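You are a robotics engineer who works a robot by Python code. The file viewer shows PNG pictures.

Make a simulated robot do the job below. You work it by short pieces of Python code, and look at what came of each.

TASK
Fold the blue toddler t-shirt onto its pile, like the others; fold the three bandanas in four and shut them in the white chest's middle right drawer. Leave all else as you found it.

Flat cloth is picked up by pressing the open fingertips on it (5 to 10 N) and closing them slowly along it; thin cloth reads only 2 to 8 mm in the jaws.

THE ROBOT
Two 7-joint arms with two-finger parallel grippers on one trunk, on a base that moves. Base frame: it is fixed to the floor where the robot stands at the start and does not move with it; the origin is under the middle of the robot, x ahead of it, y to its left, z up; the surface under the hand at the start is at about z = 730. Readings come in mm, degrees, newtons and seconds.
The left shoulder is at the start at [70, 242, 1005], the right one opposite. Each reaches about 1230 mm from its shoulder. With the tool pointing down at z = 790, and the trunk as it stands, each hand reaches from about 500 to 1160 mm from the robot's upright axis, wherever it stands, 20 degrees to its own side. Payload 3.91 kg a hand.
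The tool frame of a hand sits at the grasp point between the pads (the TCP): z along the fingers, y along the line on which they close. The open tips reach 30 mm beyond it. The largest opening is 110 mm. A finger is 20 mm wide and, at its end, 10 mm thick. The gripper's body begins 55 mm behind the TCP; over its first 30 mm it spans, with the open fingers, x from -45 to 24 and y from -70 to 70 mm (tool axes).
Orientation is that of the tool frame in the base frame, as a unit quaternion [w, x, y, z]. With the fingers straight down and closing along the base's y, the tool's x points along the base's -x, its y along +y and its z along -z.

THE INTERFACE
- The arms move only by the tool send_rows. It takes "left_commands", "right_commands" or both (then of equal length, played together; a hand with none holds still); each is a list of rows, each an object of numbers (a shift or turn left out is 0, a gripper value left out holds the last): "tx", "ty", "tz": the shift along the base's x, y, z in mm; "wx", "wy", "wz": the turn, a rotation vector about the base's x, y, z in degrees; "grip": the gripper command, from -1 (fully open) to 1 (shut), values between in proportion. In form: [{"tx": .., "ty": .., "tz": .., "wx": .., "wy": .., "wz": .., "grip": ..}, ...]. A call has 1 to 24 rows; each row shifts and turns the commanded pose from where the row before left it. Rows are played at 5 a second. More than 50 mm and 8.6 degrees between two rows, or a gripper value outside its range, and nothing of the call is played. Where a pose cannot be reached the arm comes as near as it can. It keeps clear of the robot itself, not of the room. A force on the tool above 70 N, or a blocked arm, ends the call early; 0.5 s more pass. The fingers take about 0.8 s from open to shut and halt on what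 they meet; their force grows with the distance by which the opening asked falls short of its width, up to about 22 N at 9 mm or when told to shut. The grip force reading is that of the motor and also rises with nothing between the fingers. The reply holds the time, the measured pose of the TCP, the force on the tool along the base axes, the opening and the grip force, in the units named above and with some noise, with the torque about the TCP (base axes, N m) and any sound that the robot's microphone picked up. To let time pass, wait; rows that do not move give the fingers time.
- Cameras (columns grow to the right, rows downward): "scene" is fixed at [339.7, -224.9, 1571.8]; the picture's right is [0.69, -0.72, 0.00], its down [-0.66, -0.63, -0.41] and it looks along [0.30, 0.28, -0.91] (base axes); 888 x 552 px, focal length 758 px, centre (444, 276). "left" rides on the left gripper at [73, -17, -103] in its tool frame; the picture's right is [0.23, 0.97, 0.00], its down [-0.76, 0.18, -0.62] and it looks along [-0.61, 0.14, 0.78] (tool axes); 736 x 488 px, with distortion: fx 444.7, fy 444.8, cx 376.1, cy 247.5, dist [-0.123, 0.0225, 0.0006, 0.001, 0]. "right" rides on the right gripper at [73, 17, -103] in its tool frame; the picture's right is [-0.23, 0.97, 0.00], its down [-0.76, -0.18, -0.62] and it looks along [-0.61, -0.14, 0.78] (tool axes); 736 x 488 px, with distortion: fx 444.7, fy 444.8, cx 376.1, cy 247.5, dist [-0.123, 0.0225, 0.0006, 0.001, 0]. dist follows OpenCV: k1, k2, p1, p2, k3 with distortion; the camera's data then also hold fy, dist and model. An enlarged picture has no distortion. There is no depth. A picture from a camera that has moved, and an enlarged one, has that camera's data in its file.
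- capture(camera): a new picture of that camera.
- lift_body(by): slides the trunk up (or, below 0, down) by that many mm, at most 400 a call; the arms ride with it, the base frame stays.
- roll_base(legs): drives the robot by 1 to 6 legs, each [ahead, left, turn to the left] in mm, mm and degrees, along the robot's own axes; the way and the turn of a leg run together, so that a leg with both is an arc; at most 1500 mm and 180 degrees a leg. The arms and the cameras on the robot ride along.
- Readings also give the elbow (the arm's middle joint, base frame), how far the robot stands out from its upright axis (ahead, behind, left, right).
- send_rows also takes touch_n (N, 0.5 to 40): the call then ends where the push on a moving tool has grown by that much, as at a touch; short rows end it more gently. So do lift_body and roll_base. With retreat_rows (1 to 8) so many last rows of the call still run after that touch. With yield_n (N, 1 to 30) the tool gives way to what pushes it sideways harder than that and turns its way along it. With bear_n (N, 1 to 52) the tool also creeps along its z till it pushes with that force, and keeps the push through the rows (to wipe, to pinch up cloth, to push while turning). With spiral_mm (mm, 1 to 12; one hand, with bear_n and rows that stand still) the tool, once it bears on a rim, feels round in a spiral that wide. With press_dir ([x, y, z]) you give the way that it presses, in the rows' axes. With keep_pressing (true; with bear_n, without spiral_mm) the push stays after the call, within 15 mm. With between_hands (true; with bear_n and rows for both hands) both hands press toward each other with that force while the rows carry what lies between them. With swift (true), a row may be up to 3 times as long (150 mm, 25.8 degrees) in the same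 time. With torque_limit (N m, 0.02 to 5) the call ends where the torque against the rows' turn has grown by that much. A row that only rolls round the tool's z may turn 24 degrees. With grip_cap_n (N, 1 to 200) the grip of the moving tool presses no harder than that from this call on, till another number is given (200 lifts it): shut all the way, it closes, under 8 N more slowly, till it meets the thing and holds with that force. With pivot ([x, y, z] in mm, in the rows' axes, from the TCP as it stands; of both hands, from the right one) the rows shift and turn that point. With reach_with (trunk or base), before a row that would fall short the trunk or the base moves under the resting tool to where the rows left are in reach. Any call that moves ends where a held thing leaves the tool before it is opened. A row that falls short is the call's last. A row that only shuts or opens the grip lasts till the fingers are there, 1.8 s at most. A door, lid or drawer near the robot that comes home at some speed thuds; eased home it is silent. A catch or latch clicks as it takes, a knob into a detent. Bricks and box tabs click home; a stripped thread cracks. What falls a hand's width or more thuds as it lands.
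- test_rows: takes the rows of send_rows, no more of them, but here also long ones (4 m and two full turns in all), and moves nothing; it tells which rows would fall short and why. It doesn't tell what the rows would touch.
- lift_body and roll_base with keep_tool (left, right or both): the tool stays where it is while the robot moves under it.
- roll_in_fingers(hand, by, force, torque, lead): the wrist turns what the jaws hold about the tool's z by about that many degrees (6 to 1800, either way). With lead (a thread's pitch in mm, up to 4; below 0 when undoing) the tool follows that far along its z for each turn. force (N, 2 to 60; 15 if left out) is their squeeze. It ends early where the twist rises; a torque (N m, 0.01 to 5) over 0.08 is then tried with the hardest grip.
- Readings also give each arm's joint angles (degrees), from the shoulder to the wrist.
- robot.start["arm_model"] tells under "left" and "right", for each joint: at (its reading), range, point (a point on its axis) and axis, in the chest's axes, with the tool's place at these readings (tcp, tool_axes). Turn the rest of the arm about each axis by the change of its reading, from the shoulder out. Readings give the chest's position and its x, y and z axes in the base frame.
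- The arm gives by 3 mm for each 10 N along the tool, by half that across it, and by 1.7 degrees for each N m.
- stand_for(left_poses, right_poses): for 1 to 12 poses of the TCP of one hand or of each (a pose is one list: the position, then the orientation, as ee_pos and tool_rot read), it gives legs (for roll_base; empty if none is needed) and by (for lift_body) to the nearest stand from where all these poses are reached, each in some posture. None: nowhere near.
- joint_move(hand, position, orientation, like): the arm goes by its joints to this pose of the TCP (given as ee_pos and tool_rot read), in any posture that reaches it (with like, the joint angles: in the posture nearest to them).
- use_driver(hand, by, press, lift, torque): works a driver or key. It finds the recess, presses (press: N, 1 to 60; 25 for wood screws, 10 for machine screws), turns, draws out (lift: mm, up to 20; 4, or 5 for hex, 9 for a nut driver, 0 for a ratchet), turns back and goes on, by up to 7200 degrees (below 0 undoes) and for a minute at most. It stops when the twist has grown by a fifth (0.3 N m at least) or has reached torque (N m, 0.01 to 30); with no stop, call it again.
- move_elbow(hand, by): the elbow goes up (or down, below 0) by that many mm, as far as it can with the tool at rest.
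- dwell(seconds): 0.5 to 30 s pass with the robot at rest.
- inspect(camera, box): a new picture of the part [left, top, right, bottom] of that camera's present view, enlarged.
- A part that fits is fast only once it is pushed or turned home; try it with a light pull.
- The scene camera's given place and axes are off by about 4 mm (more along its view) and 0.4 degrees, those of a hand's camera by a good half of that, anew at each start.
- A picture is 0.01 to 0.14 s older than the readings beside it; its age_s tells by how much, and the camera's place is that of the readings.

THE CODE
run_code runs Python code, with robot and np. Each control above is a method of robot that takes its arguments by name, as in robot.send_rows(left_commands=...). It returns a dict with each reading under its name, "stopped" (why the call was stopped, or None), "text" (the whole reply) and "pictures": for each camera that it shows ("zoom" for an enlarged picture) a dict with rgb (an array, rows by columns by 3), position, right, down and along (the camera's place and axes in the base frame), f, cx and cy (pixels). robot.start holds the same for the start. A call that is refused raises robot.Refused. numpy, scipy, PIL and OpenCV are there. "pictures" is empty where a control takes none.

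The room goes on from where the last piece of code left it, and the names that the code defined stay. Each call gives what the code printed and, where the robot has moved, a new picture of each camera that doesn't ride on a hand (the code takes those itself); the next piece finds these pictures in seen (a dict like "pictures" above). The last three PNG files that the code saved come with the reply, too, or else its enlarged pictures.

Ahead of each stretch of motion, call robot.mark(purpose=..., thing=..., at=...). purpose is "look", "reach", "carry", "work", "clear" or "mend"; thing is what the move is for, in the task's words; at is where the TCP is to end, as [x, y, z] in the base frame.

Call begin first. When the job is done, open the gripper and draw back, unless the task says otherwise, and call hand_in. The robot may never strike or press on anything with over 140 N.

Request:
begin()

```text
The code runs in /workdir/runs/start0.
clock: 0.0
left_ee_pos: [694.3, 82.1, 970.7]
left_tool_rot: [-0.001, 0.0, 1.0, 0.0]
left_ft_force: [-0.4, -1.3, -0.8]
left_ft_torque: [0.0, -0.01, 0.0]
left_gripper_width: 110.0
left_finger_force: 0.0
left_joint angles: [81.3, 33.1, -60.7, 110.4, 91.1, -115.3, 75.6]
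left_elbow: [537.4, 509.7, 951.1]
right_ee_pos: [542.1, -339.7, 840.8]
right_tool_rot: [-0.002, 0.0, 1.0, 0.0]
right_ft_force: [0.6, 0.1, -0.1]
right_ft_torque: [0.01, 0.03, 0.02]
right_gripper_width: 110.0
right_finger_force: 0.0
right_joint angles: [43.5, 63.1, -31.7, 134.1, 85.5, -113.7, 59.7]
right_elbow: [272.4, -714.7, 835.2]
trunk travel left (down, up): [-450.0, 490.0]
robot x, y, heading: [0.3, 1.3, -0.1]
stands out: [750.0, 270.0, 602.0, 814.0]
chest position: [9.1, -2.0, 1003.4]
chest axes: [[1.0, 0.0, -0.0086], [0.0, 1.0, 0.0019], [0.0086, -0.0019, 1.0]]
at 0 s; pictures: scene
```

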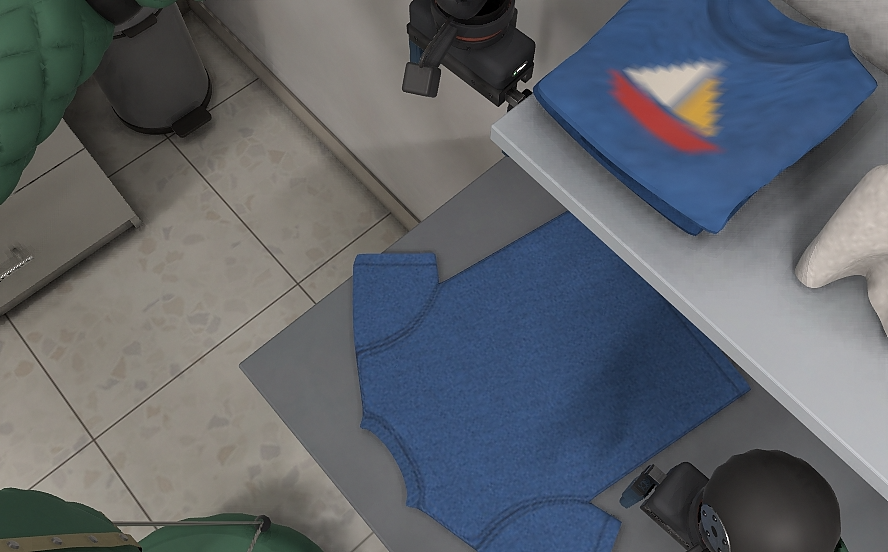

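```python
from PIL import Image
import json
print(robot.start.keys())
print(robot.start['text'] if 'text' in robot.start else '')
print(robot.start['arm_model'])
for c in ['scene','left','right']:
    r=robot.capture(camera=c)
    p=r['pictures'][c]
    print(c,{k:v for k,v in p.items() if k!='rgb'})
    Image.fromarray(p['rgb']).save(f'{c}0.png')
```

```text
dict_keys(['stopped', 'text', 'clock', 'left_ee_pos', 'left_tool_rot', 'left_ft_force', 'left_ft_torque', 'left_gripper_width', 'left_finger_force', 'left_joint angles', 'left_elbow', 'right_ee_pos', 'right_tool_rot', 'right_ft_force', 'right_ft_torque', 'right_gripper_width', 'right_finger_force', 'right_joint angles', 'right_elbow', 'trunk travel left (down, up)', 'robot x, y, heading', 'stands out', 'chest position', 'chest axes', 'pictures', 'arm_model'])
clock: 0.0
left_ee_pos: [694.3, 82.1, 970.7]
left_tool_rot: [-0.001, 0.0, 1.0, 0.0]
left_ft_force: [-0.4, -1.3, -0.8]
left_ft_torque: [0.0, -0.01, 0.0]
left_gripper_width: 110.0
left_finger_force: 0.0
left_joint angles: [81.3, 33.1, -60.7, 110.4, 91.1, -115.3, 75.6]
left_elbow: [537.4, 509.7, 951.1]
right_ee_pos: [542.1, -339.7, 840.8]
right_tool_rot: [-0.002, 0.0, 1.0, 0.0]
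right_ft_force: [0.6, 0.1, -0.1]
right_ft_torque: [0.01, 0.03, 0.02]
right_gripper_width: 110.0
right_finger_force: 0.0
right_joint angles: [43.5, 63.1, -31.7, 134.1, 85.5, -113.7, 59.7]
right_elbow: [272.4, -714.7, 835.2]
trunk travel left (down, up): [-450.0, 490.0]
robot x, y, heading: [0.3, 1.3, -0.1]
stands out: [750.0, 270.0, 602.0, 814.0]
chest position: [9.1, -2.0, 1003.4]
chest axes: [[1.0, 0.0, -0.0086], [0.0, 1.0, 0.0019], [0.0086, -0.0019, 1.0]]
{'left': {'at': [81.3, 33.15, -60.72, 110.43, 91.12, -115.32, 75.6], 'range': [[-66.0, 170.0], [-23.0, 147.0], [-147.0, 147.0], [2.0, 144.0], [-164.0, 164.0], [-115.0, 115.0], [-172.0, 172.0]], 'point': [[61.4, 157.8, 1.0], [61.4, 244.4, 0.8], [195.8, 333.1, -18.8], [529.7, 512.9, -48.9], [600.4, 382.8, 21.5], [674.6, 86.0, 168.6], [675.4, 85.8, 113.6]], 'axis': [[0.0, -1.0, 0.0019], [0.1427, 0.0019, 0.9898], [-0.8287, -0.5466, 0.1205], [0.1402, -0.4112, -0.9007], [-0.2184, 0.8744, -0.4332], [-0.9683, -0.2494, -0.0151], [-0.0162, 0.0022, 0.9999]], 'slides': [False, False, False, False, False, False, False], 'tcp': [677.6, 85.5, -21.4], 'tool_axes': [[-0.9999, -0.0007, -0.0162], [-0.0007, 1.0, -0.0022], [0.0162, -0.0022, -0.9999]]}, 'right': {'at': [43.53, 63.14, -31.73, 134.12, 85.52, -113.71, 59.72], 'range': [[-66.0, 170.0], [-23.0, 147.0], [-147.0, 147.0], [2.0, 144.0], [-164.0, 164.0], [-115.0, 115.0], [-172.0, 172.0]], 'point': [[61.4, -154.0, 1.6], [61.4, -240.6, 1.7], [112.3, -385.4, -50.7], [266.0, -714.6, -163.7], [371.2, -605.6, -100.8], [525.5, -336.6, 37.3], [526.4, -336.8, -17.7]], 'axis': [[0.0, -1.0, 0.0019], [-0.7191, -0.0013, -0.6949], [0.3139, -0.8927, -0.3232], [-0.149, -0.3825, 0.9119], [0.4547, 0.7924, 0.4067], [0.8638, -0.5036, 0.0156], [0.016, -0.0036, -0.9999]], 'slides': [False, False, False,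 False, False, False, False], 'tcp': [528.6, -337.3, -152.7], 'tool_axes': [[-0.9999, -0.0007, -0.016], [-0.0006, 1.0, -0.0036], [0.016, -0.0036, -0.9999]]}}
scene {'position': array([ 339.7, -224.9, 1571.8]), 'right': array([ 0.6906, -0.7232,  0.    ]), 'down': array([-0.6599, -0.6302, -0.4091]), 'along': array([ 0.2959,  0.2826, -0.9125]), 'f': 758.3, 'cx': 444.0, 'cy': 276.0, 'age_s': 0.044}
left {'position': array([ 621.7,   65.4, 1073.4]), 'right': array([-0.2286,  0.9735,  0.0016]), 'down': array([0.7618, 0.1778, 0.623 ]), 'along': array([ 0.6062,  0.1436, -0.7823]), 'f': 444.7, 'cx': 376.1, 'cy': 247.5, 'fy': 444.8, 'dist': array([-0.123 ,  0.0225,  0.0006,  0.001 ,  0.    ]), 'model': 'radial', 'age_s': 0.055}
right {'position': array([ 469.9, -322.3,  942.2]), 'right': array([ 2.266e-01,  9.740e-01, -5.000e-04]), 'down': array([ 0.7635, -0.1773,  0.621 ]), 'along': array([ 0.6047, -0.1411, -0.7839]), 'f': 444.7, 'cx': 376.1, 'cy': 247.5, 'fy': 444.8, 'dist': array([-0.123 ,  0.0225,  0.0006,  0.001 ,  0.    ]), 'model': 'radial', 'age_s': 0.049}
at 0 s; pictures: scene0.png, left0.png, right0.png
```

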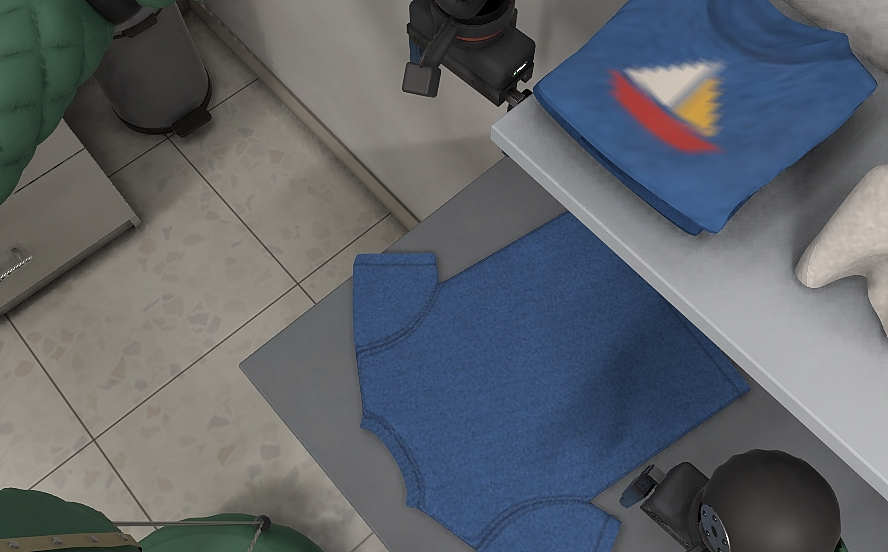

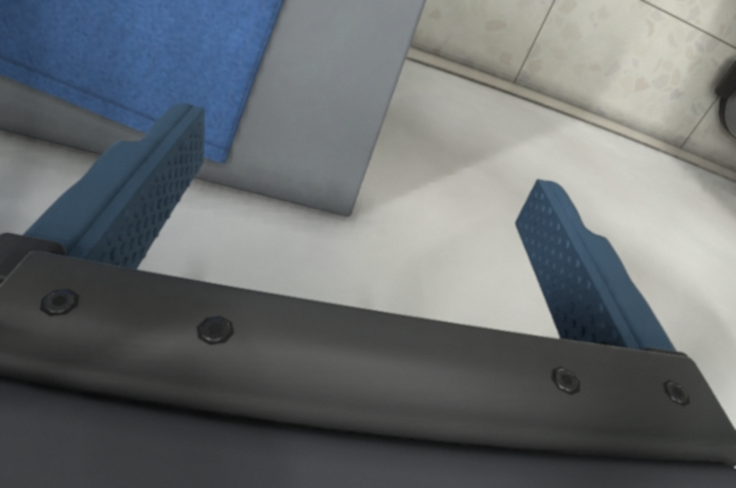

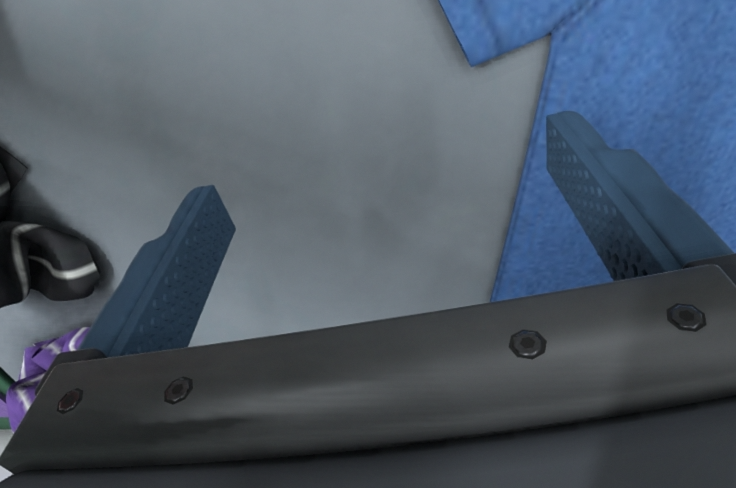

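```python
import cv2
from scipy.spatial.transform import Rotation as Rot
np.set_printoptions(precision=1,suppress=True)
def ray(p,u,v):
    if 'dist' in p and p['dist'] is not None:
        K=np.array([[p['f'],0,p['cx']],[0,p.get('fy',p['f']),p['cy']],[0,0,1.]])
        xy=cv2.undistortPointsIter(np.array([[[u,v]]],float),K,np.array(p['dist'],float),None,None,(cv2.TERM_CRITERIA_COUNT|cv2.TERM_CRITERIA_EPS,50,1e-9))[0,0]
    else:
        xy=((u-p['cx'])/p['f'],(v-p['cy'])/p.get('fy',p['f']))
    d=np.array(p['along'])+xy[0]*np.array(p['right'])+xy[1]*np.array(p['down'])
    return np.array(p['position'],float),d/np.linalg.norm(d)
def hit(p,u,v,z=730,ax=2):
    o,d=ray(p,u,v); return o+d*(z-o[ax])/d[ax]
def proj(p,P):
    P=np.atleast_2d(np.array(P,float))-np.array(p['position'])
    x=P@np.array(p['right']);y=P@np.array(p['down']);z=P@np.array(p['along'])
    x=x/z;y=y/z
    if 'dist' in p and p['dist'] is not None:
        k1,k2,p1,p2,k3=p['dist'];r2=x*x+y*y;s=1+k1*r2+k2*r2*r2+k3*r2**3
        x,y=x*s+2*p1*x*y+p2*(r2+2*x*x),y*s+p1*(r2+2*y*y)+2*p2*x*y
    return np.stack([p['f']*x+p['cx'],p.get('fy',p['f'])*y+p['cy']],-1)
def tri(*obs):
    A=np.zeros((3,3));b=np.zeros(3);R=[]
    for p,u,v in obs:
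        o,d=ray(p,u,v);M=np.eye(3)-np.outer(d,d);A+=M;b+=M@o;R.append((o,M))
    X=np.linalg.solve(A,b);return X,[round(float(np.linalg.norm(M@(X-o))),1) for o,M in R]
def cap(c,name=None):
    p=robot.capture(camera=c)['pictures'][c]
    if name: Image.fromarray(p['rgb']).save(name+'.png')
    return p
def zoom(c,box,name=None):
    r=robot.inspect(camera=c,box=box);p=r['pictures']['zoom']
    if name: Image.fromarray(p['rgb']).save(name+'.png')
    return p
def ortho(p,xr,yr,z=730,s=1.5,name=None,grid=50):
    # top view: x up, y left
    xs=np.arange(xr[1],xr[0],-1/s);ys=np.arange(yr[1],yr[0],-1/s)
    X,Y=np.meshgrid(xs,ys,indexing='ij');P=np.stack([X,Y,np.full_like(X,z)],-1).reshape(-1,3)
    uv=proj(p,P).reshape(len(xs),len(ys),2).astype(np.float32)
    Q=P-np.array(p['position']);dz=Q@np.array(p['along']);bad=(dz<1)|(np.linalg.norm(Q,axis=1)>dz*1.75)
    uv[bad.reshape(X.shape)]=-100
    im=cv2.remap(p['rgb'],uv[...,0],uv[...,1],cv2.INTER_CUBIC).copy()
    if grid:
        ov=im.copy()
        for x in range(int(np.ceil(xr[0]/grid))*grid,int(xr[1])+1,grid):
            r=int((xr[1]-x)*s);cv2.line(ov,(0,r),(im.shape[1],r),(255,255,0),1)
        for y in range(int(np.ceil(yr[0]/grid))*grid,int(yr[1])+1,grid):
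            c=int((yr[1]-y)*s);cv2.line(ov,(c,0),(c,im.shape[0]),(255,255,0),1)
        im=cv2.addWeighted(im,.75,ov,.25,0)
        for x in range(int(np.ceil(xr[0]/grid))*grid,int(xr[1])+1,grid):
            cv2.putText(im,str(x),(2,int((xr[1]-x)*s)-2),0,.4,(255,255,0),1)
        for y in range(int(np.ceil(yr[0]/grid))*grid,int(yr[1])+1,grid):
            cv2.putText(im,str(y),(int((yr[1]-y)*s)+2,12),0,.4,(255,255,0),1)
    if name: Image.fromarray(im).save(name+'.png')
    return im
S0=cap('scene');L0=cap('left');R0=cap('right')
for n,(u,v) in dict(tblcorner=(239,365),tbl2=(505,157),tbl3=(385,551),slL1=(354,256),slL2=(436,253),pitL=(440,283),shL=(358,354),nkL=(361,426),nkR=(408,506),shR=(475,546),pitR=(592,499),slR2=(621,519),hemR=(750,389),side=(567,211)).items():
    print(n,hit(S0,u,v))
print('hemL',hit(L0,226,163),'corner',hit(L0,352,215))
print('R',hit(R0,473,66),hit(R0,551,35), tri((S0,621,519),(R0,473,66)),tri((S0,592,499),(R0,551,35)))
ortho(S0,(200,950),(-500,300),name='o',s=1.2)
zoom('scene',[480,0,888,260],'z1')
```

```text
tblcorner [367.5 129.3 730. ]
tbl2 [791.2  95.9 730. ]
tbl3 [ 342.  -137.4  730. ]
slL1 [555.7 134.6 730. ]
slL2 [628.3  64.4 730. ]
pitL [602.6  32.9 730. ]
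shL [471.7  39.5 730. ]
nkL [415.8 -24.  730. ]
nkR [ 390.8 -122.7  730. ]
shR [ 410.6 -202.1  730. ]
pitR [ 532.6 -260.7  730. ]
slR2 [ 537.8 -296.   730. ]
hemR [ 751.5 -314.1  730. ]
side [785.3 -14.5 730. ]
hemL [825.9 -20.6 730. ] corner [855.2  97.7 730. ]
R [ 538.  -291.6  730. ] [ 530.9 -254.6  730. ] (array([ 533.1, -294.3,  747.3]), [0.7, 0.7]) (array([ 527.6, -259.8,  746. ]), [1.3, 1.3])
at 0 s; pictures: o.png, z1.png
```

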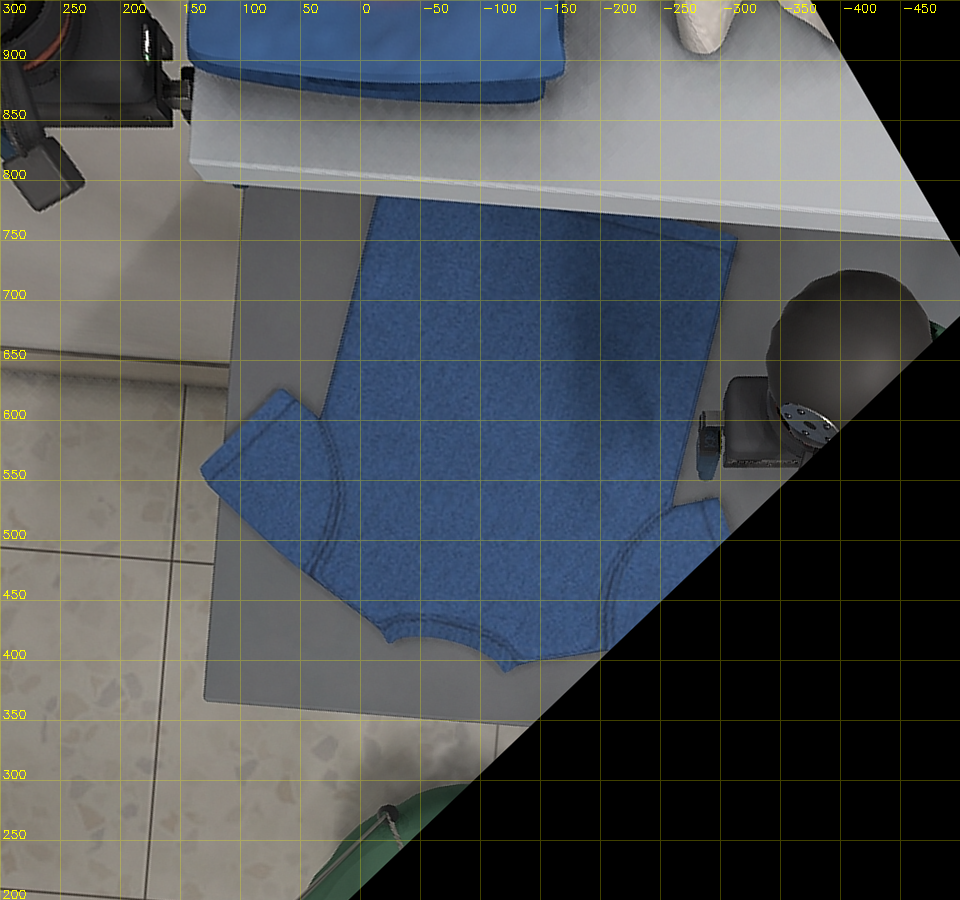

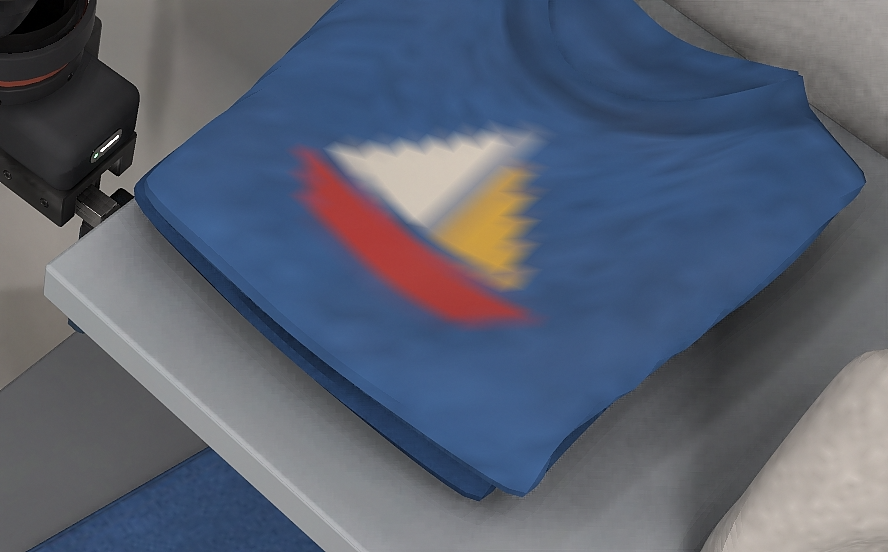

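```python
zoom('scene',[0,0,400,330],'z1')
zoom('right',[0,100,300,488],'z2')
zoom('left',[368,0,736,250],'z3')
for uv in [(137,222),(0,318),(420,225),(190,5),(160,135),(94,440),(300,284)]:
    print(uv,hit(S0,*uv,z=0))
for uv in [(110,280),(0,150),(50,360)]:
    print(uv,hit(R0,*uv))
for uv in [(410,55),(736,178),(720,110)]:
    print(uv,hit(L0,*uv,z=0))
```

```text
(137, 222) [452.3 878.8   0. ]
(0, 318) [ 96.  903.1  -0. ]
(420, 225) [905.2 392.9   0. ]
(190, 5) [ 955.9 1313.6   -0. ]
(160, 135) [ 640.3 1035.3    0. ]
(94, 440) [ 79.7 529.    0. ]
(300, 284) [610.2 483.6   0. ]
(110, 280) [ 620.  -543.3  730. ]
(0, 150) [ 516.7 -552.1  730. ]
(50, 360) [ 688.9 -655.7  730. ]
(410, 55) [875.5 207.9   0. ]
(736, 178) [ 953.7 1240.6    0. ]
(720, 110) [ 789.9 1045.3    0. ]
at 0 s; pictures: z1.png, z2.png, z3.png
```

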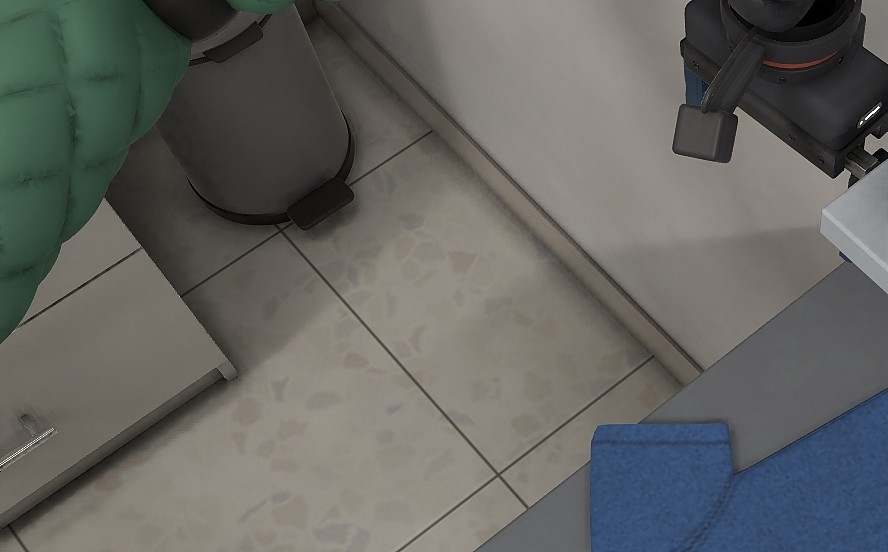

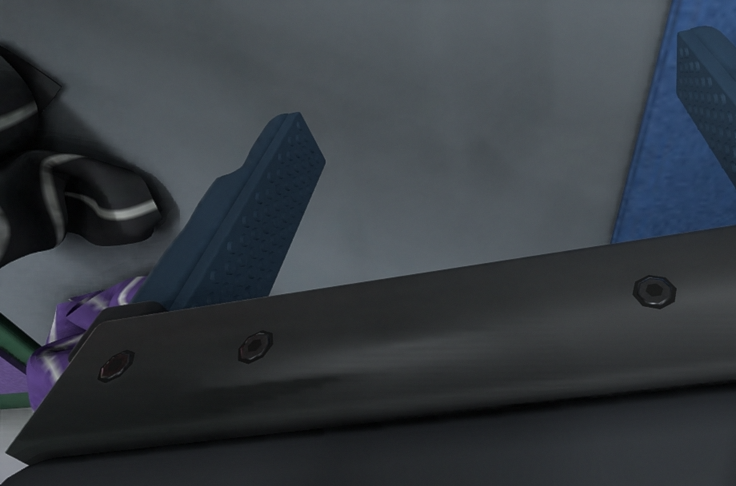

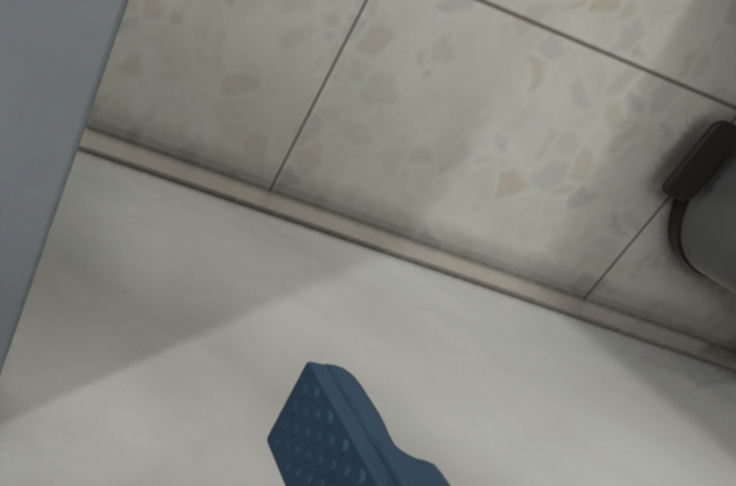

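```python
AM=robot.start['arm_model']
ST=dict(robot.start)
def upd(r):
    for k,v in r.items():
        if k not in('pictures',): ST[k]=v
    return r
def q2R(q): return Rot.from_quat([q[1],q[2],q[3],q[0]]).as_matrix()
def R2q(R):
    q=Rot.from_matrix(R).as_quat(); return [float(q[3]),float(q[0]),float(q[1]),float(q[2])]
def chest(st=None):
    st=st or ST
    return np.array(st['chest position'],float),np.array(st['chest axes'],float).T
def fk(h,q,ch=None):
    m=AM[h];R=np.eye(3);t=np.zeros(3);pts=[]
    for i in range(7):
        p=np.array(m['point'][i]);a=np.array(m['axis'][i]);a=a/np.linalg.norm(a)
        pts.append(R@p+t)
        Ri=Rot.from_rotvec(a*np.radians(q[i]-m['at'][i])).as_matrix()
        t=R@(p-Ri@p)+t;R=R@Ri
    tcp=R@np.array(m['tcp'])+t;Rt=R@np.array(m['tool_axes']).T
    c,C=ch or chest()
    return np.array([C@p+c for p in pts]),C@tcp+c,C@Rt
for h in['left','right']:
    p,t,R=fk(h,ST[h+'_joint angles']);print(p,t,np.round(R,2))
# room frame
th=np.radians(-4.5);ex=np.array([np.cos(th),np.sin(th),0]);ey=np.array([-np.sin(th),np.cos(th),0])
def hitplane(p,u,v,P0,n):
    o,d=ray(p,u,v);return o+d*((np.array(P0)-o)@n)/(d@n)
W=np.array([917,393,0.])
for uv in [(790,3),(850,42),(885,60)]: print(hitplane(S0,*uv,W,ex))
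for z in (1090,):
    print([hit(S0,*uv,z=z) for uv in [(491,126),(888,470),(534,93)]])
for z in (1110,1130):
    print([hit(S0,*uv,z=z) for uv in [(538,84),(720,230),(878,85),(848,35),(628,0)]])
zoom('scene',[740,0,888,130],'z1')
zoom('scene',[470,60,590,180],'z2')
ortho(S0,(560,900),(-300,50),z=1120,name='o',s=2.5)
```

```text
[[  70.5  155.8 1004.2]
 [  70.5  242.4 1004.1]
 [ 204.8  331.   983.5]
 [ 538.6  510.6  950.9]
 [ 609.9  380.4 1020.5]
 [ 685.2   83.3 1166.5]
 [ 685.6   83.2 1111.5]] [686.7  83.  976.5] [[-1. -0.  0.]
 [-0.  1. -0.]
 [-0. -0. -1.]]
[[  70.5 -156.  1004.2]
 [  70.5 -242.6 1004.1]
 [ 121.  -387.3  950.9]
 [ 273.8 -716.1  835.7]
 [ 379.6 -607.3  898. ]
 [ 535.1 -338.6 1035.4]
 [ 535.5 -338.7  980.4]] [ 536.6 -338.8  845.4] [[-1. -0.  0.]
 [-0.  1. -0.]
 [-0. -0. -1.]]
[ 877.3 -111.2 1087. ]
[ 872.7 -169.8 1089.7]
[ 870.3 -200.  1094.8]
[array([ 611.6,  -14.9, 1090. ]), array([ 591.4, -368. , 1090. ]), array([ 657.7,  -18.4, 1090. ])]
[array([ 652.9,  -23.7, 1110. ]), array([ 645.2, -194.9, 1110. ]), array([ 828.8, -209.3, 1110. ]), array([ 855.3, -167.3, 1110. ]), array([ 765.2,  -21.4, 1110. ])]
[array([ 639.3,  -32.4, 1130. ]), array([ 632. , -196.2, 1130. ]), array([ 807.7, -209.9, 1130. ]), array([ 832.9, -169.8, 1130. ]), array([ 746.8,  -30.2, 1130. ])]
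at 0 s; pictures: z1.png, z2.png, o.png
```

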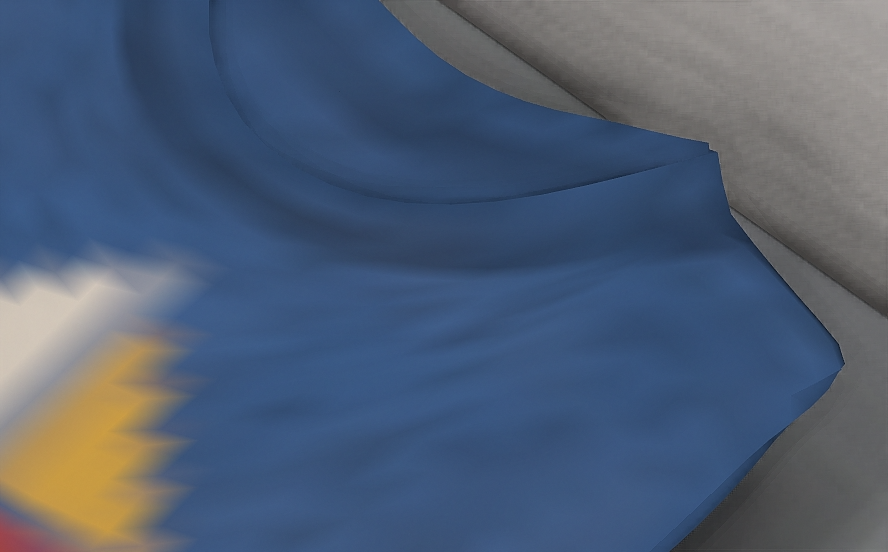

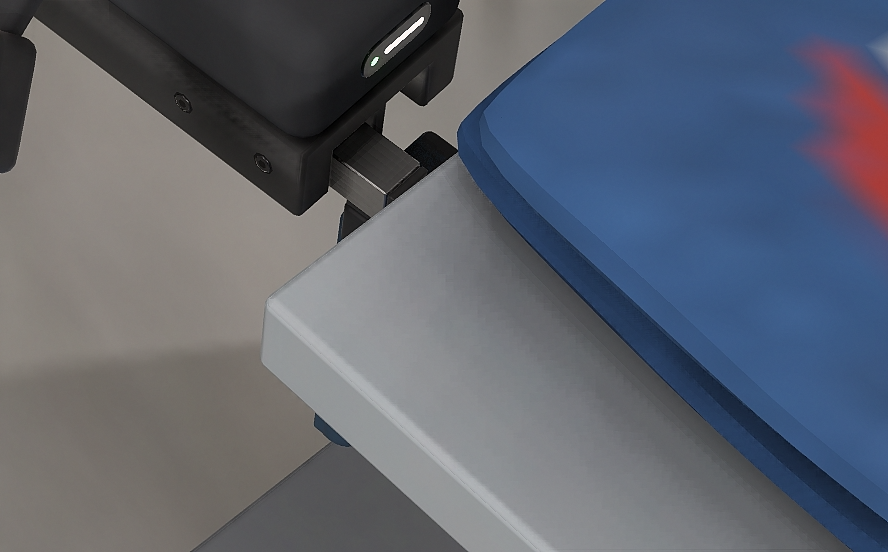

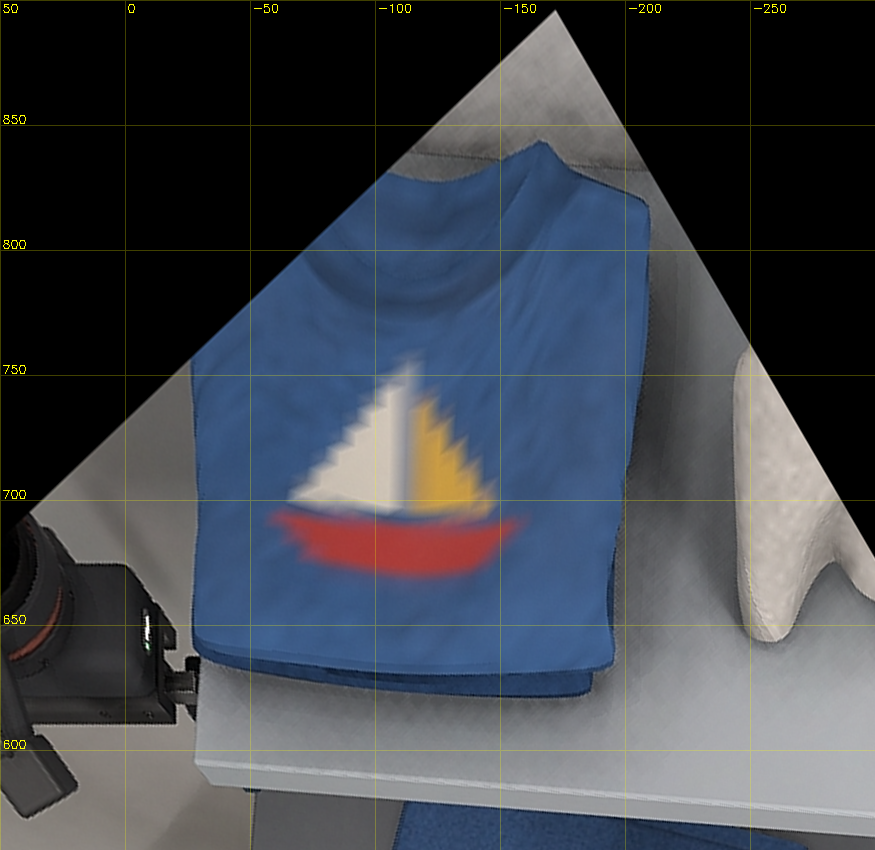

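```python
from scipy.spatial.transform import Slerp
from scipy.interpolate import PchipInterpolator
RD=np.diag([-1.,1,-1])
def ori(yaw=0,tilt=0,roll=0,spin=0):
    # yaw: heading of the tool's -x (camera looks that way); tilt>0: fingers point toward that heading; roll about heading; spin about tool z
    return (Rot.from_euler('z',yaw,degrees=True)*Rot.from_euler('x',roll,degrees=True)*Rot.from_euler('y',-tilt,degrees=True)).as_matrix()@RD@Rot.from_euler('z',spin,degrees=True).as_matrix()
def pos(h): return np.array(ST[h+'_ee_pos'],float)
def rot(h): return q2R(ST[h+'_tool_rot'])
GR={'left':-1.,'right':-1.}
def g(w): return float(np.clip(1-2*w/110,-1,1))
def curve(h,wps,start=None):
    # wps: list of (pos,R or None,grip or None)
    P=[pos(h) if start is None else np.array(start[0],float)];Rs=[rot(h) if start is None else start[1]];G=[GR[h]]
    for w in wps:
        w=list(w)+[None]*(3-len(w))
        P.append(P[-1] if w[0] is None else np.array(w[0],float));Rs.append(Rs[-1] if w[1] is None else w[1]);G.append(G[-1] if w[2] is None else w[2])
    return np.array(P),Rs,np.array(G)
def seglen(c):
    P,Rs,G=c
    return np.array([max(np.linalg.norm(P[i+1]-P[i]),np.degrees(Rot.from_matrix(Rs[i+1]@Rs[i].T).magnitude())*5.8,abs(G[i+1]-G[i])*40,1e-3) for i in range(len(P)-1)])
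def plan(L=None,R=None,v=35,ease=True,starts={},n=None):
    cs={h:curve(h,w,starts.get(h)) for h,w in(('left',L),('right',R)) if w}
    sl={h:seglen(c) for h,c in cs.items()}
    if len(cs)==2 and len(sl['left'])==len(sl['right']):
        m=np.maximum(sl['left'],sl['right']);sl={h:m for h in cs}
    T=max(s.sum() for s in sl.values());N=n or max(1,int(np.ceil(T/v))+(1 if ease and T>v else 0))
    while True:
        w=np.ones(N)
        if ease and N>2: w[0]=w[-1]=.5
        s=np.r_[0,np.cumsum(w)]/w.sum();out={};ok=True;poses={}
        for h,(P,Rs,G) in cs.items():
            k=np.r_[0,np.cumsum(sl[h])]/sl[h].sum();k[-1]=1;s[-1]=1
            p=PchipInterpolator(k,P)(s);r=Slerp(k,Rot.from_matrix(np.array(Rs)))(s);gg=np.interp(s,k,G)
            rows=[]
            for i in range(N):
                d=p[i+1]-p[i];wv=np.degrees((r[i+1]*r[i].inv()).as_rotvec())
                if np.linalg.norm(d)>49 or np.linalg.norm(wv)>8.4: ok=False
                rows.append(dict(tx=float(d[0]),ty=float(d[1]),tz=float(d[2]),wx=float(wv[0]),wy=float(wv[1]),wz=float(wv[2]),grip=float(gg[i+1])))
            out[h+'_commands']=rows;poses[h]=(p,r.as_matrix())
        if ok: break
        N+=1
    plan.poses=poses
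    return out
def show(r):
    print('t',r.get('clock'),'stopped:',r.get('stopped'))
    for h in('left','right'):
        print(' ',h,r[h+'_ee_pos'],'F',r[h+'_ft_force'],'w',r[h+'_gripper_width'],'gf',r[h+'_finger_force'],'elb',r[h+'_elbow'],'q',np.round(r[h+'_joint angles']).astype(int).tolist())
    print('  chest',r['chest position'],'base',r['robot x, y, heading'])
    ex_=[l for l in r['text'].split('\n') if l.split(':')[0] not in r and l.strip()]
    if ex_: print('  ',ex_)
def send(rows,quiet=False,**kw):
    N=len(next(iter(rows.values())))
    for i in range(0,N,24):
        r=upd(robot.send_rows(**{k:v[i:i+24] for k,v in rows.items()},**kw))
        for k,v in rows.items():
            for x in v[i:i+24]:
                if 'grip' in x: GR[k.split('_')[0]]=x['grip']
        if r['stopped']: break
    if not quiet or r['stopped']: show(r)
    return r
def go(L=None,R=None,v=35,ease=True,quiet=False,n=None,**kw): return send(plan(L,R,v,ease,n=n),quiet,**kw)
def test(L=None,R=None,v=45):
    rows=plan(L,R,v)
    N=len(next(iter(rows.values())))
    if N>24:
        # merge rows pairwise
        k=int(np.ceil(N/24));new={}
        for h,(p,r) in plan.poses.items():
            idx=list(range(0,N,k))+[N];rr=[]
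            for a,b in zip(idx[:-1],idx[1:]):
                d=p[b]-p[a];wv=np.degrees(Rot.from_matrix(r[b]@r[a].T).as_rotvec())
                rr.append(dict(tx=d[0],ty=d[1],tz=d[2],wx=wv[0],wy=wv[1],wz=wv[2]))
            new[h+'_commands']=[{a:float(b) for a,b in x.items()} for x in rr]
        rows=new
    r=robot.test_rows(**rows);print(r['text']);return r
r=test(L=[((540,130,960),ori(-35,35))],R=[((470,-470,1000),ori(-60,20))])
print(r.keys())
```

```text
every row is in reach
dict_keys(['stopped', 'text', 'every row is in reach', 'pictures'])
at 0 s; pictures: scene
```

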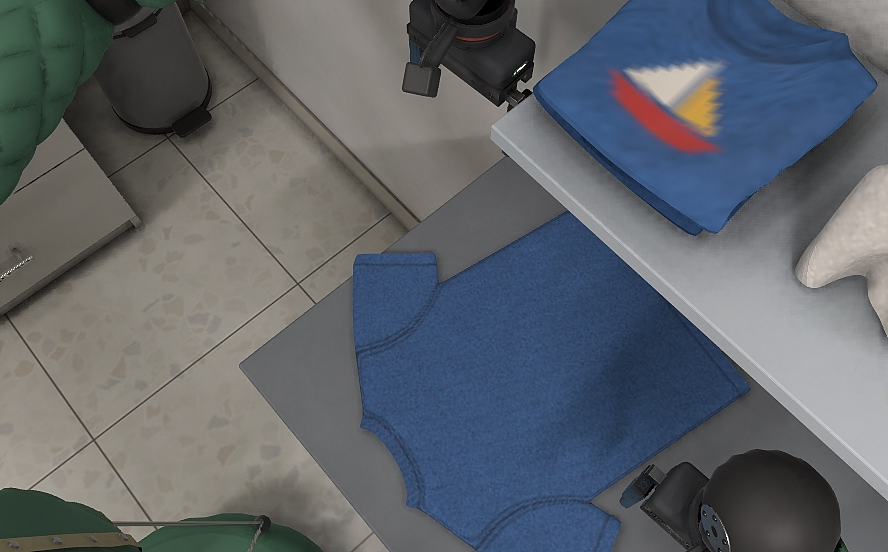

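```python
Lw=[((620,135,975),ori(-15,25)),((520,150,985),ori(-45,62))]
Rw=[((485,-370,865),ori(-15,5)),((470,-470,1010),ori(-60,18))]
test(L=Lw,R=Rw)
robot.mark(purpose='look',thing='shelf above the table and the bandanas',at=[470,-470,1010])
r=go(L=Lw,R=Rw)
L1=cap('left','l');R1=cap('right','r')
```

```text
left hand would fall short: row 8, 9, 10, 11 (row 8: joint 4 at its end (1 is at the shoulder); short by 5.0 mm and 2.0 degrees; the last pose is in reach with the trunk moved by -150.0 mm; with reach_with the robot looks for a place from which the rows are in reach)
t 3.5 stopped: None
  left [561.5, 148.2, 982.6] F [0.6, -0.3, 0.8] w 110.0 gf 0.0 elb [360.5, 697.9, 969.0] q [80, 61, -60, 144, 69, -76, 53]
  right [470.1, -433.5, 951.1] F [0.3, 0.3, 0.6] w 110.0 gf 0.1 elb [149.2, -775.8, 984.0] q [52, 84, -30, 141, 91, -111, 99]
  chest [5.3, -2.0, 1003.8] base [0.3, 1.3, -0.1]
at 3 s; pictures: scene, l.png, r.png
```

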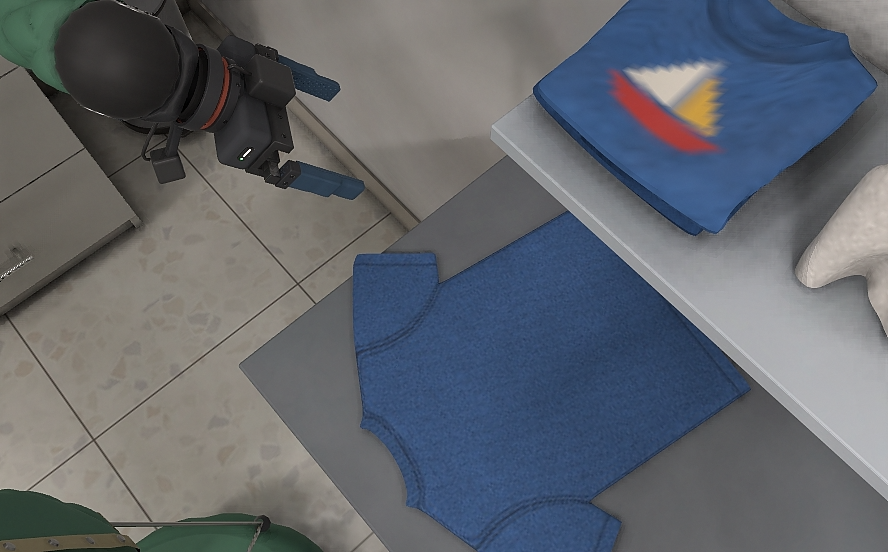

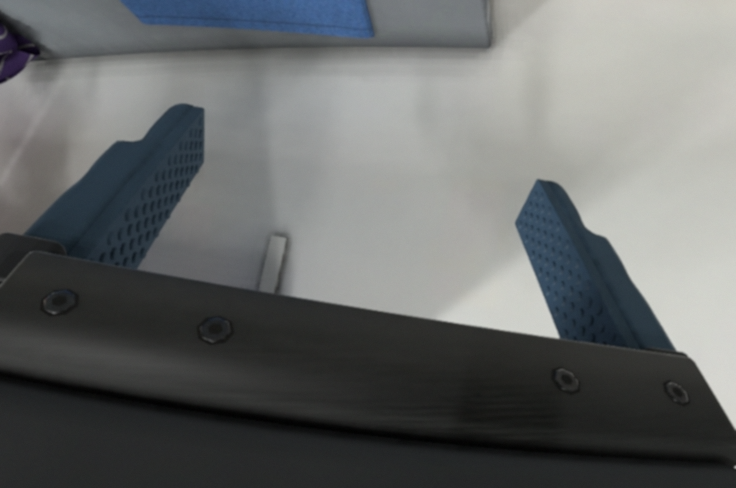

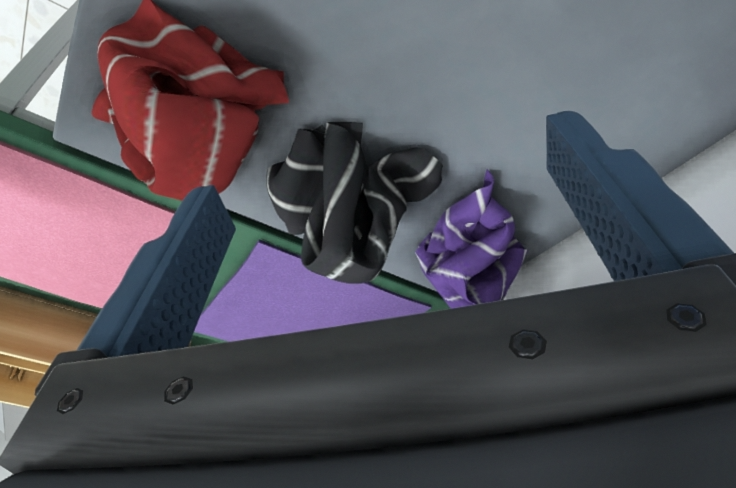

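```python
print(r['text'])
zoom('right',[0,0,368,244],'z1')
zoom('right',[0,120,460,425],'z2')
for uv in [(53,140),(78,0),(440,297),(736,130),(286,103),(150,2),(440,165),(490,172)]: print(uv,hit(R1,*uv))
print('bracket',hitplane(L1,279,236,W,ex),hitplane(L1,268,292,W,ex))
print('hem',hit(L1,373,37),hit(L1,142,22),hit(L1,491,45))
print(tri((L1,373,37),(L0,226,163)),tri((L1,142,22),(S0,750,389)),tri((L1,491,45),(L0,352,213)))
ortho(R1,(200,900),(-1200,-400),name='o',s=1.1)
```

```text
clock: 3.5
left_ee_pos: [561.5, 148.2, 982.6]
left_tool_rot: [0.368, 0.246, 0.888, -0.126]
left_ft_force: [0.6, -0.3, 0.8]
left_ft_torque: [0.03, -0.02, 0.0]
left_gripper_width: 110.0
left_finger_force: 0.0
left_joint angles: [79.7, 60.6, -60.1, 144.4, 69.4, -75.6, 52.9]
left_elbow: [360.5, 697.9, 969.0]
left hand out of reach, approached as far as the arm can: row 11 (row 11: joint 4 at its end (1 is at the shoulder); short by 15.0 mm and 6.0 degrees)
right_ee_pos: [470.1, -433.5, 951.1]
right_tool_rot: [0.11, 0.384, 0.915, -0.057]
right_ft_force: [0.3, 0.3, 0.6]
right_ft_torque: [0.0, 0.0, 0.01]
right_gripper_width: 110.0
right_finger_force: 0.1
right_joint angles: [52.1, 83.8, -29.7, 141.3, 90.9, -110.7, 98.6]
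right_elbow: [149.2, -775.8, 984.0]
left joints allow a turn about the tool's z of: [230.0, -120.0]
right joints allow a turn about the tool's z of: [70.0, -270.0]
trunk travel left (down, up): [-450.0, 490.0]
robot x, y, heading: [0.3, 1.3, -0.1]
stands out: [620.0, 270.0, 785.0, 867.0]
chest position: [5.3, -2.0, 1003.8]
chest axes: [[1.0, 0.0, -0.0059], [0.0, 1.0, 0.001], [0.0059, -0.001, 1.0]]
(53, 140) [ 304.3 -683.5  730. ]
(78, 0) [ 314.2 -543.   730. ]
(440, 297) [ 763.  -730.7  730. ]
(736, 130) [ 830.9 -366.4  730. ]
(286, 103) [ 471.8 -553.7  730. ]
(150, 2) [ 359.3 -522.5  730. ]
(440, 165) [ 618.7 -545.9  730. ]
(490, 172) [ 665.1 -529.   730. ]
bracket [ 876.9 -116.4  951.7] [ 877.1 -113.8 1018.7]
hem [824.  -20.8 730. ] [ 751.3 -308.6  730. ] [845.7 101.9 730. ]
(array([826.2, -21.4, 728.8]), [0.7, 0.7]) (array([ 753.9, -314.2,  726.8]), [0.7, 0.7]) (array([859.6,  98.3, 720.3]), [0.2, 0.2])
at 3 s; pictures: z1.png, z2.png, o.png
```

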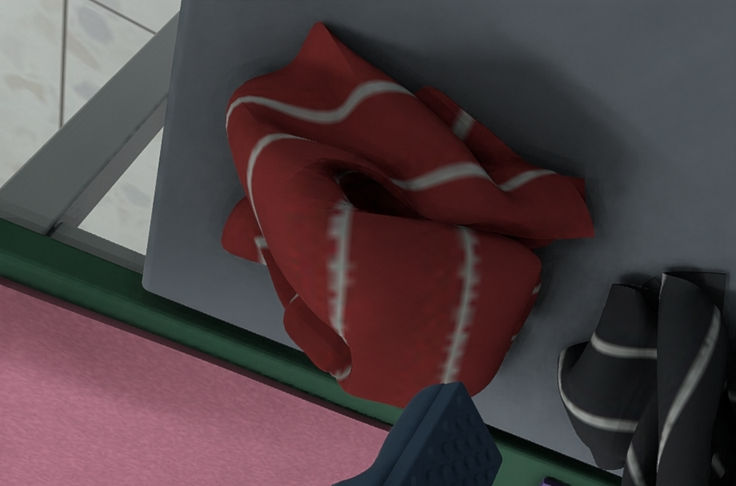

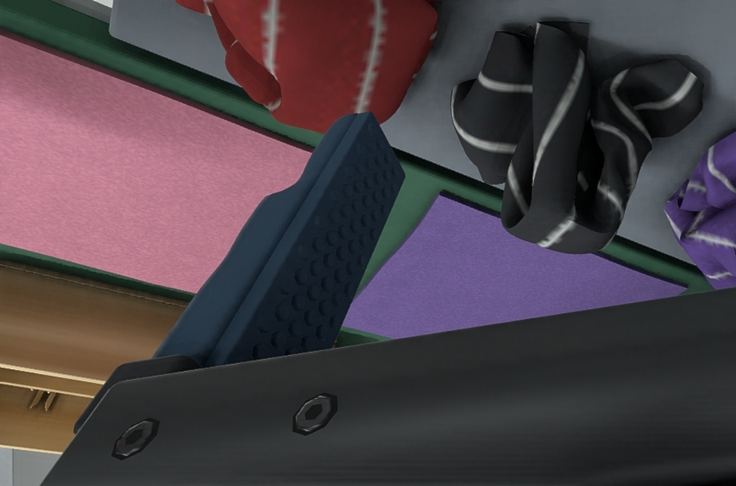

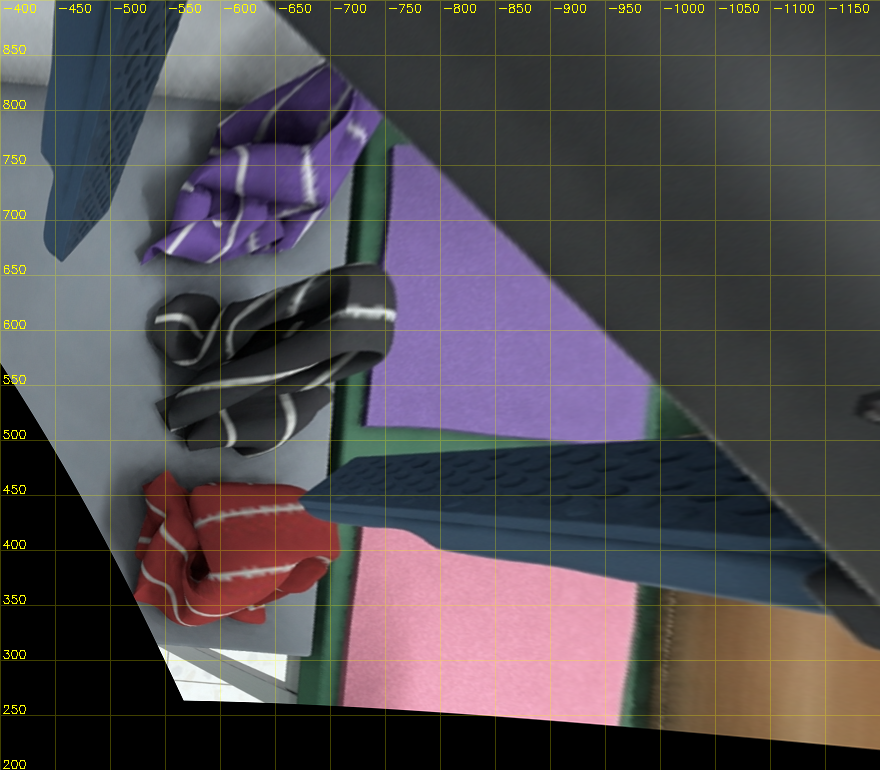

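```python
zoom('left',[180,180,400,330],'z1')
def jac(h,q,ch):
    m=AM[h];R=np.eye(3);t=np.zeros(3);pts=[];axs=[]
    for i in range(7):
        p=np.array(m['point'][i]);a=np.array(m['axis'][i]);a=a/np.linalg.norm(a)
        pts.append(R@p+t);axs.append(R@a)
        Ri=cv2.Rodrigues(a*np.radians(q[i]-m['at'][i]))[0]
        t=R@(p-Ri@p)+t;R=R@Ri
    c,C=ch
    tcp=C@(R@np.array(m['tcp'])+t)+c+np.array([6,0,-5.]);Rt=C@R@np.array(m['tool_axes']).T
    pts=np.array(pts)@C.T+c;axs=np.array(axs)@C.T
    J=np.vstack([np.cross(axs,tcp-pts).T/1000,axs.T])
    return pts,tcp,Rt,J
def ik(h,q,P,R,ch,it=30):
    q=np.array(q,float);lo,hi=np.array(AM[h]['range']).T
    for _ in range(it):
        pts,t,Rt,J=jac(h,q,ch)
        e=np.r_[(P-t)/1000,Rot.from_matrix(R@Rt.T).as_rotvec()]
        if np.linalg.norm(e)<3e-4: break
        free=np.ones(7,bool)
        for k in range(3):
            Jf=J*free;dq=np.degrees(Jf.T@np.linalg.solve(Jf@Jf.T+1e-5*np.eye(6),e))
            bad=((q+dq>hi-1)&(dq>0)&(q>hi-1.01))|((q+dq<lo+1)&(dq<0)&(q<lo+1.01))
            if not (bad&free).any(): break
            free&=~bad
        dq*=min(1,10/abs(dq).max());q=np.clip(q+dq,lo+1,hi-1)
    return q,np.linalg.norm(e[:3])*1000+np.degrees(np.linalg.norm(e[3:])),pts
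def sim(h,P,Rs,q=None,ch=None,pr=1):
    q=np.array(ST[h+'_joint angles'] if q is None else q,float);ch=ch or chest();out=[]
    for i,(p,R) in enumerate(zip(P,Rs)):
        q,e,pts=ik(h,q,p,R,ch);out.append((q,e,pts))
        if pr and (i%pr==0 or i==len(P)-1): print(h[0],i,p,'q',q.round().astype(int),'e%.1f'%e,'elb',pts[3].round(),'wr',pts[5].round())
    return out
s0=robot.start
plan(L=Lw,R=Rw,starts={h:(s0[h+'_ee_pos'],q2R(s0[h+'_tool_rot'])) for h in('left','right')})
for h in('left','right'):
    P,Rs=plan.poses[h];sim(h,P[:12],Rs[:12],q=s0[h+'_joint angles'],ch=chest(s0),pr=4);print(ST[h+'_joint angles'],ST[h+'_elbow'])
```

```text
l 0 [694.3  82.1 970.7] q [  83   34  -63  110   92 -114   75] e0.0 elb [538. 514. 962.] wr [ 689.   82. 1166.]
l 4 [640.7 125.7 973.6] q [  81   43  -60  126   82 -106   67] e0.0 elb [486. 587. 957.] wr [ 579.  139. 1160.]
l 8 [586.1 142.5 977.7] q [ 76  52 -54 139  72 -91  57] e0.0 elb [421. 651. 939.] wr [ 479.  195. 1135.]
l 11 [548.6 148.4 981.5] q [ 55  48 -31 143  65 -88  40] e31.4 elb [396. 631. 813.] wr [ 457.  238. 1116.]
[79.7, 60.6, -60.1, 144.4, 69.4, -75.6, 52.9] [360.5, 697.9, 969.0]
r 0 [ 542.1 -339.7  840.8] q [  44   63  -32  134   86 -114   60] e0.0 elb [ 274. -716.  836.] wr [ 537. -340. 1036.]
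r 4 [ 494.8 -359.   854.6] q [  39   71  -27  140   88 -109   70] e0.0 elb [ 219. -748.  876.] wr [ 478. -356. 1049.]
r 8 [ 477.4 -394.1  893.6] q [  40   78  -23  142   88 -109   86] e0.0 elb [ 179. -768.  926.] wr [ 447. -376. 1086.]
r 11 [ 471.6 -431.9  949.5] q [  44   81  -20  141   91 -114   99] e0.0 elb [ 163. -775.  959.] wr [ 436. -396. 1139.]
[52.1, 83.8, -29.7, 141.3, 90.9, -110.7, 98.6] [149.2, -775.8, 984.0]
at 3 s; pictures: z1.png
```

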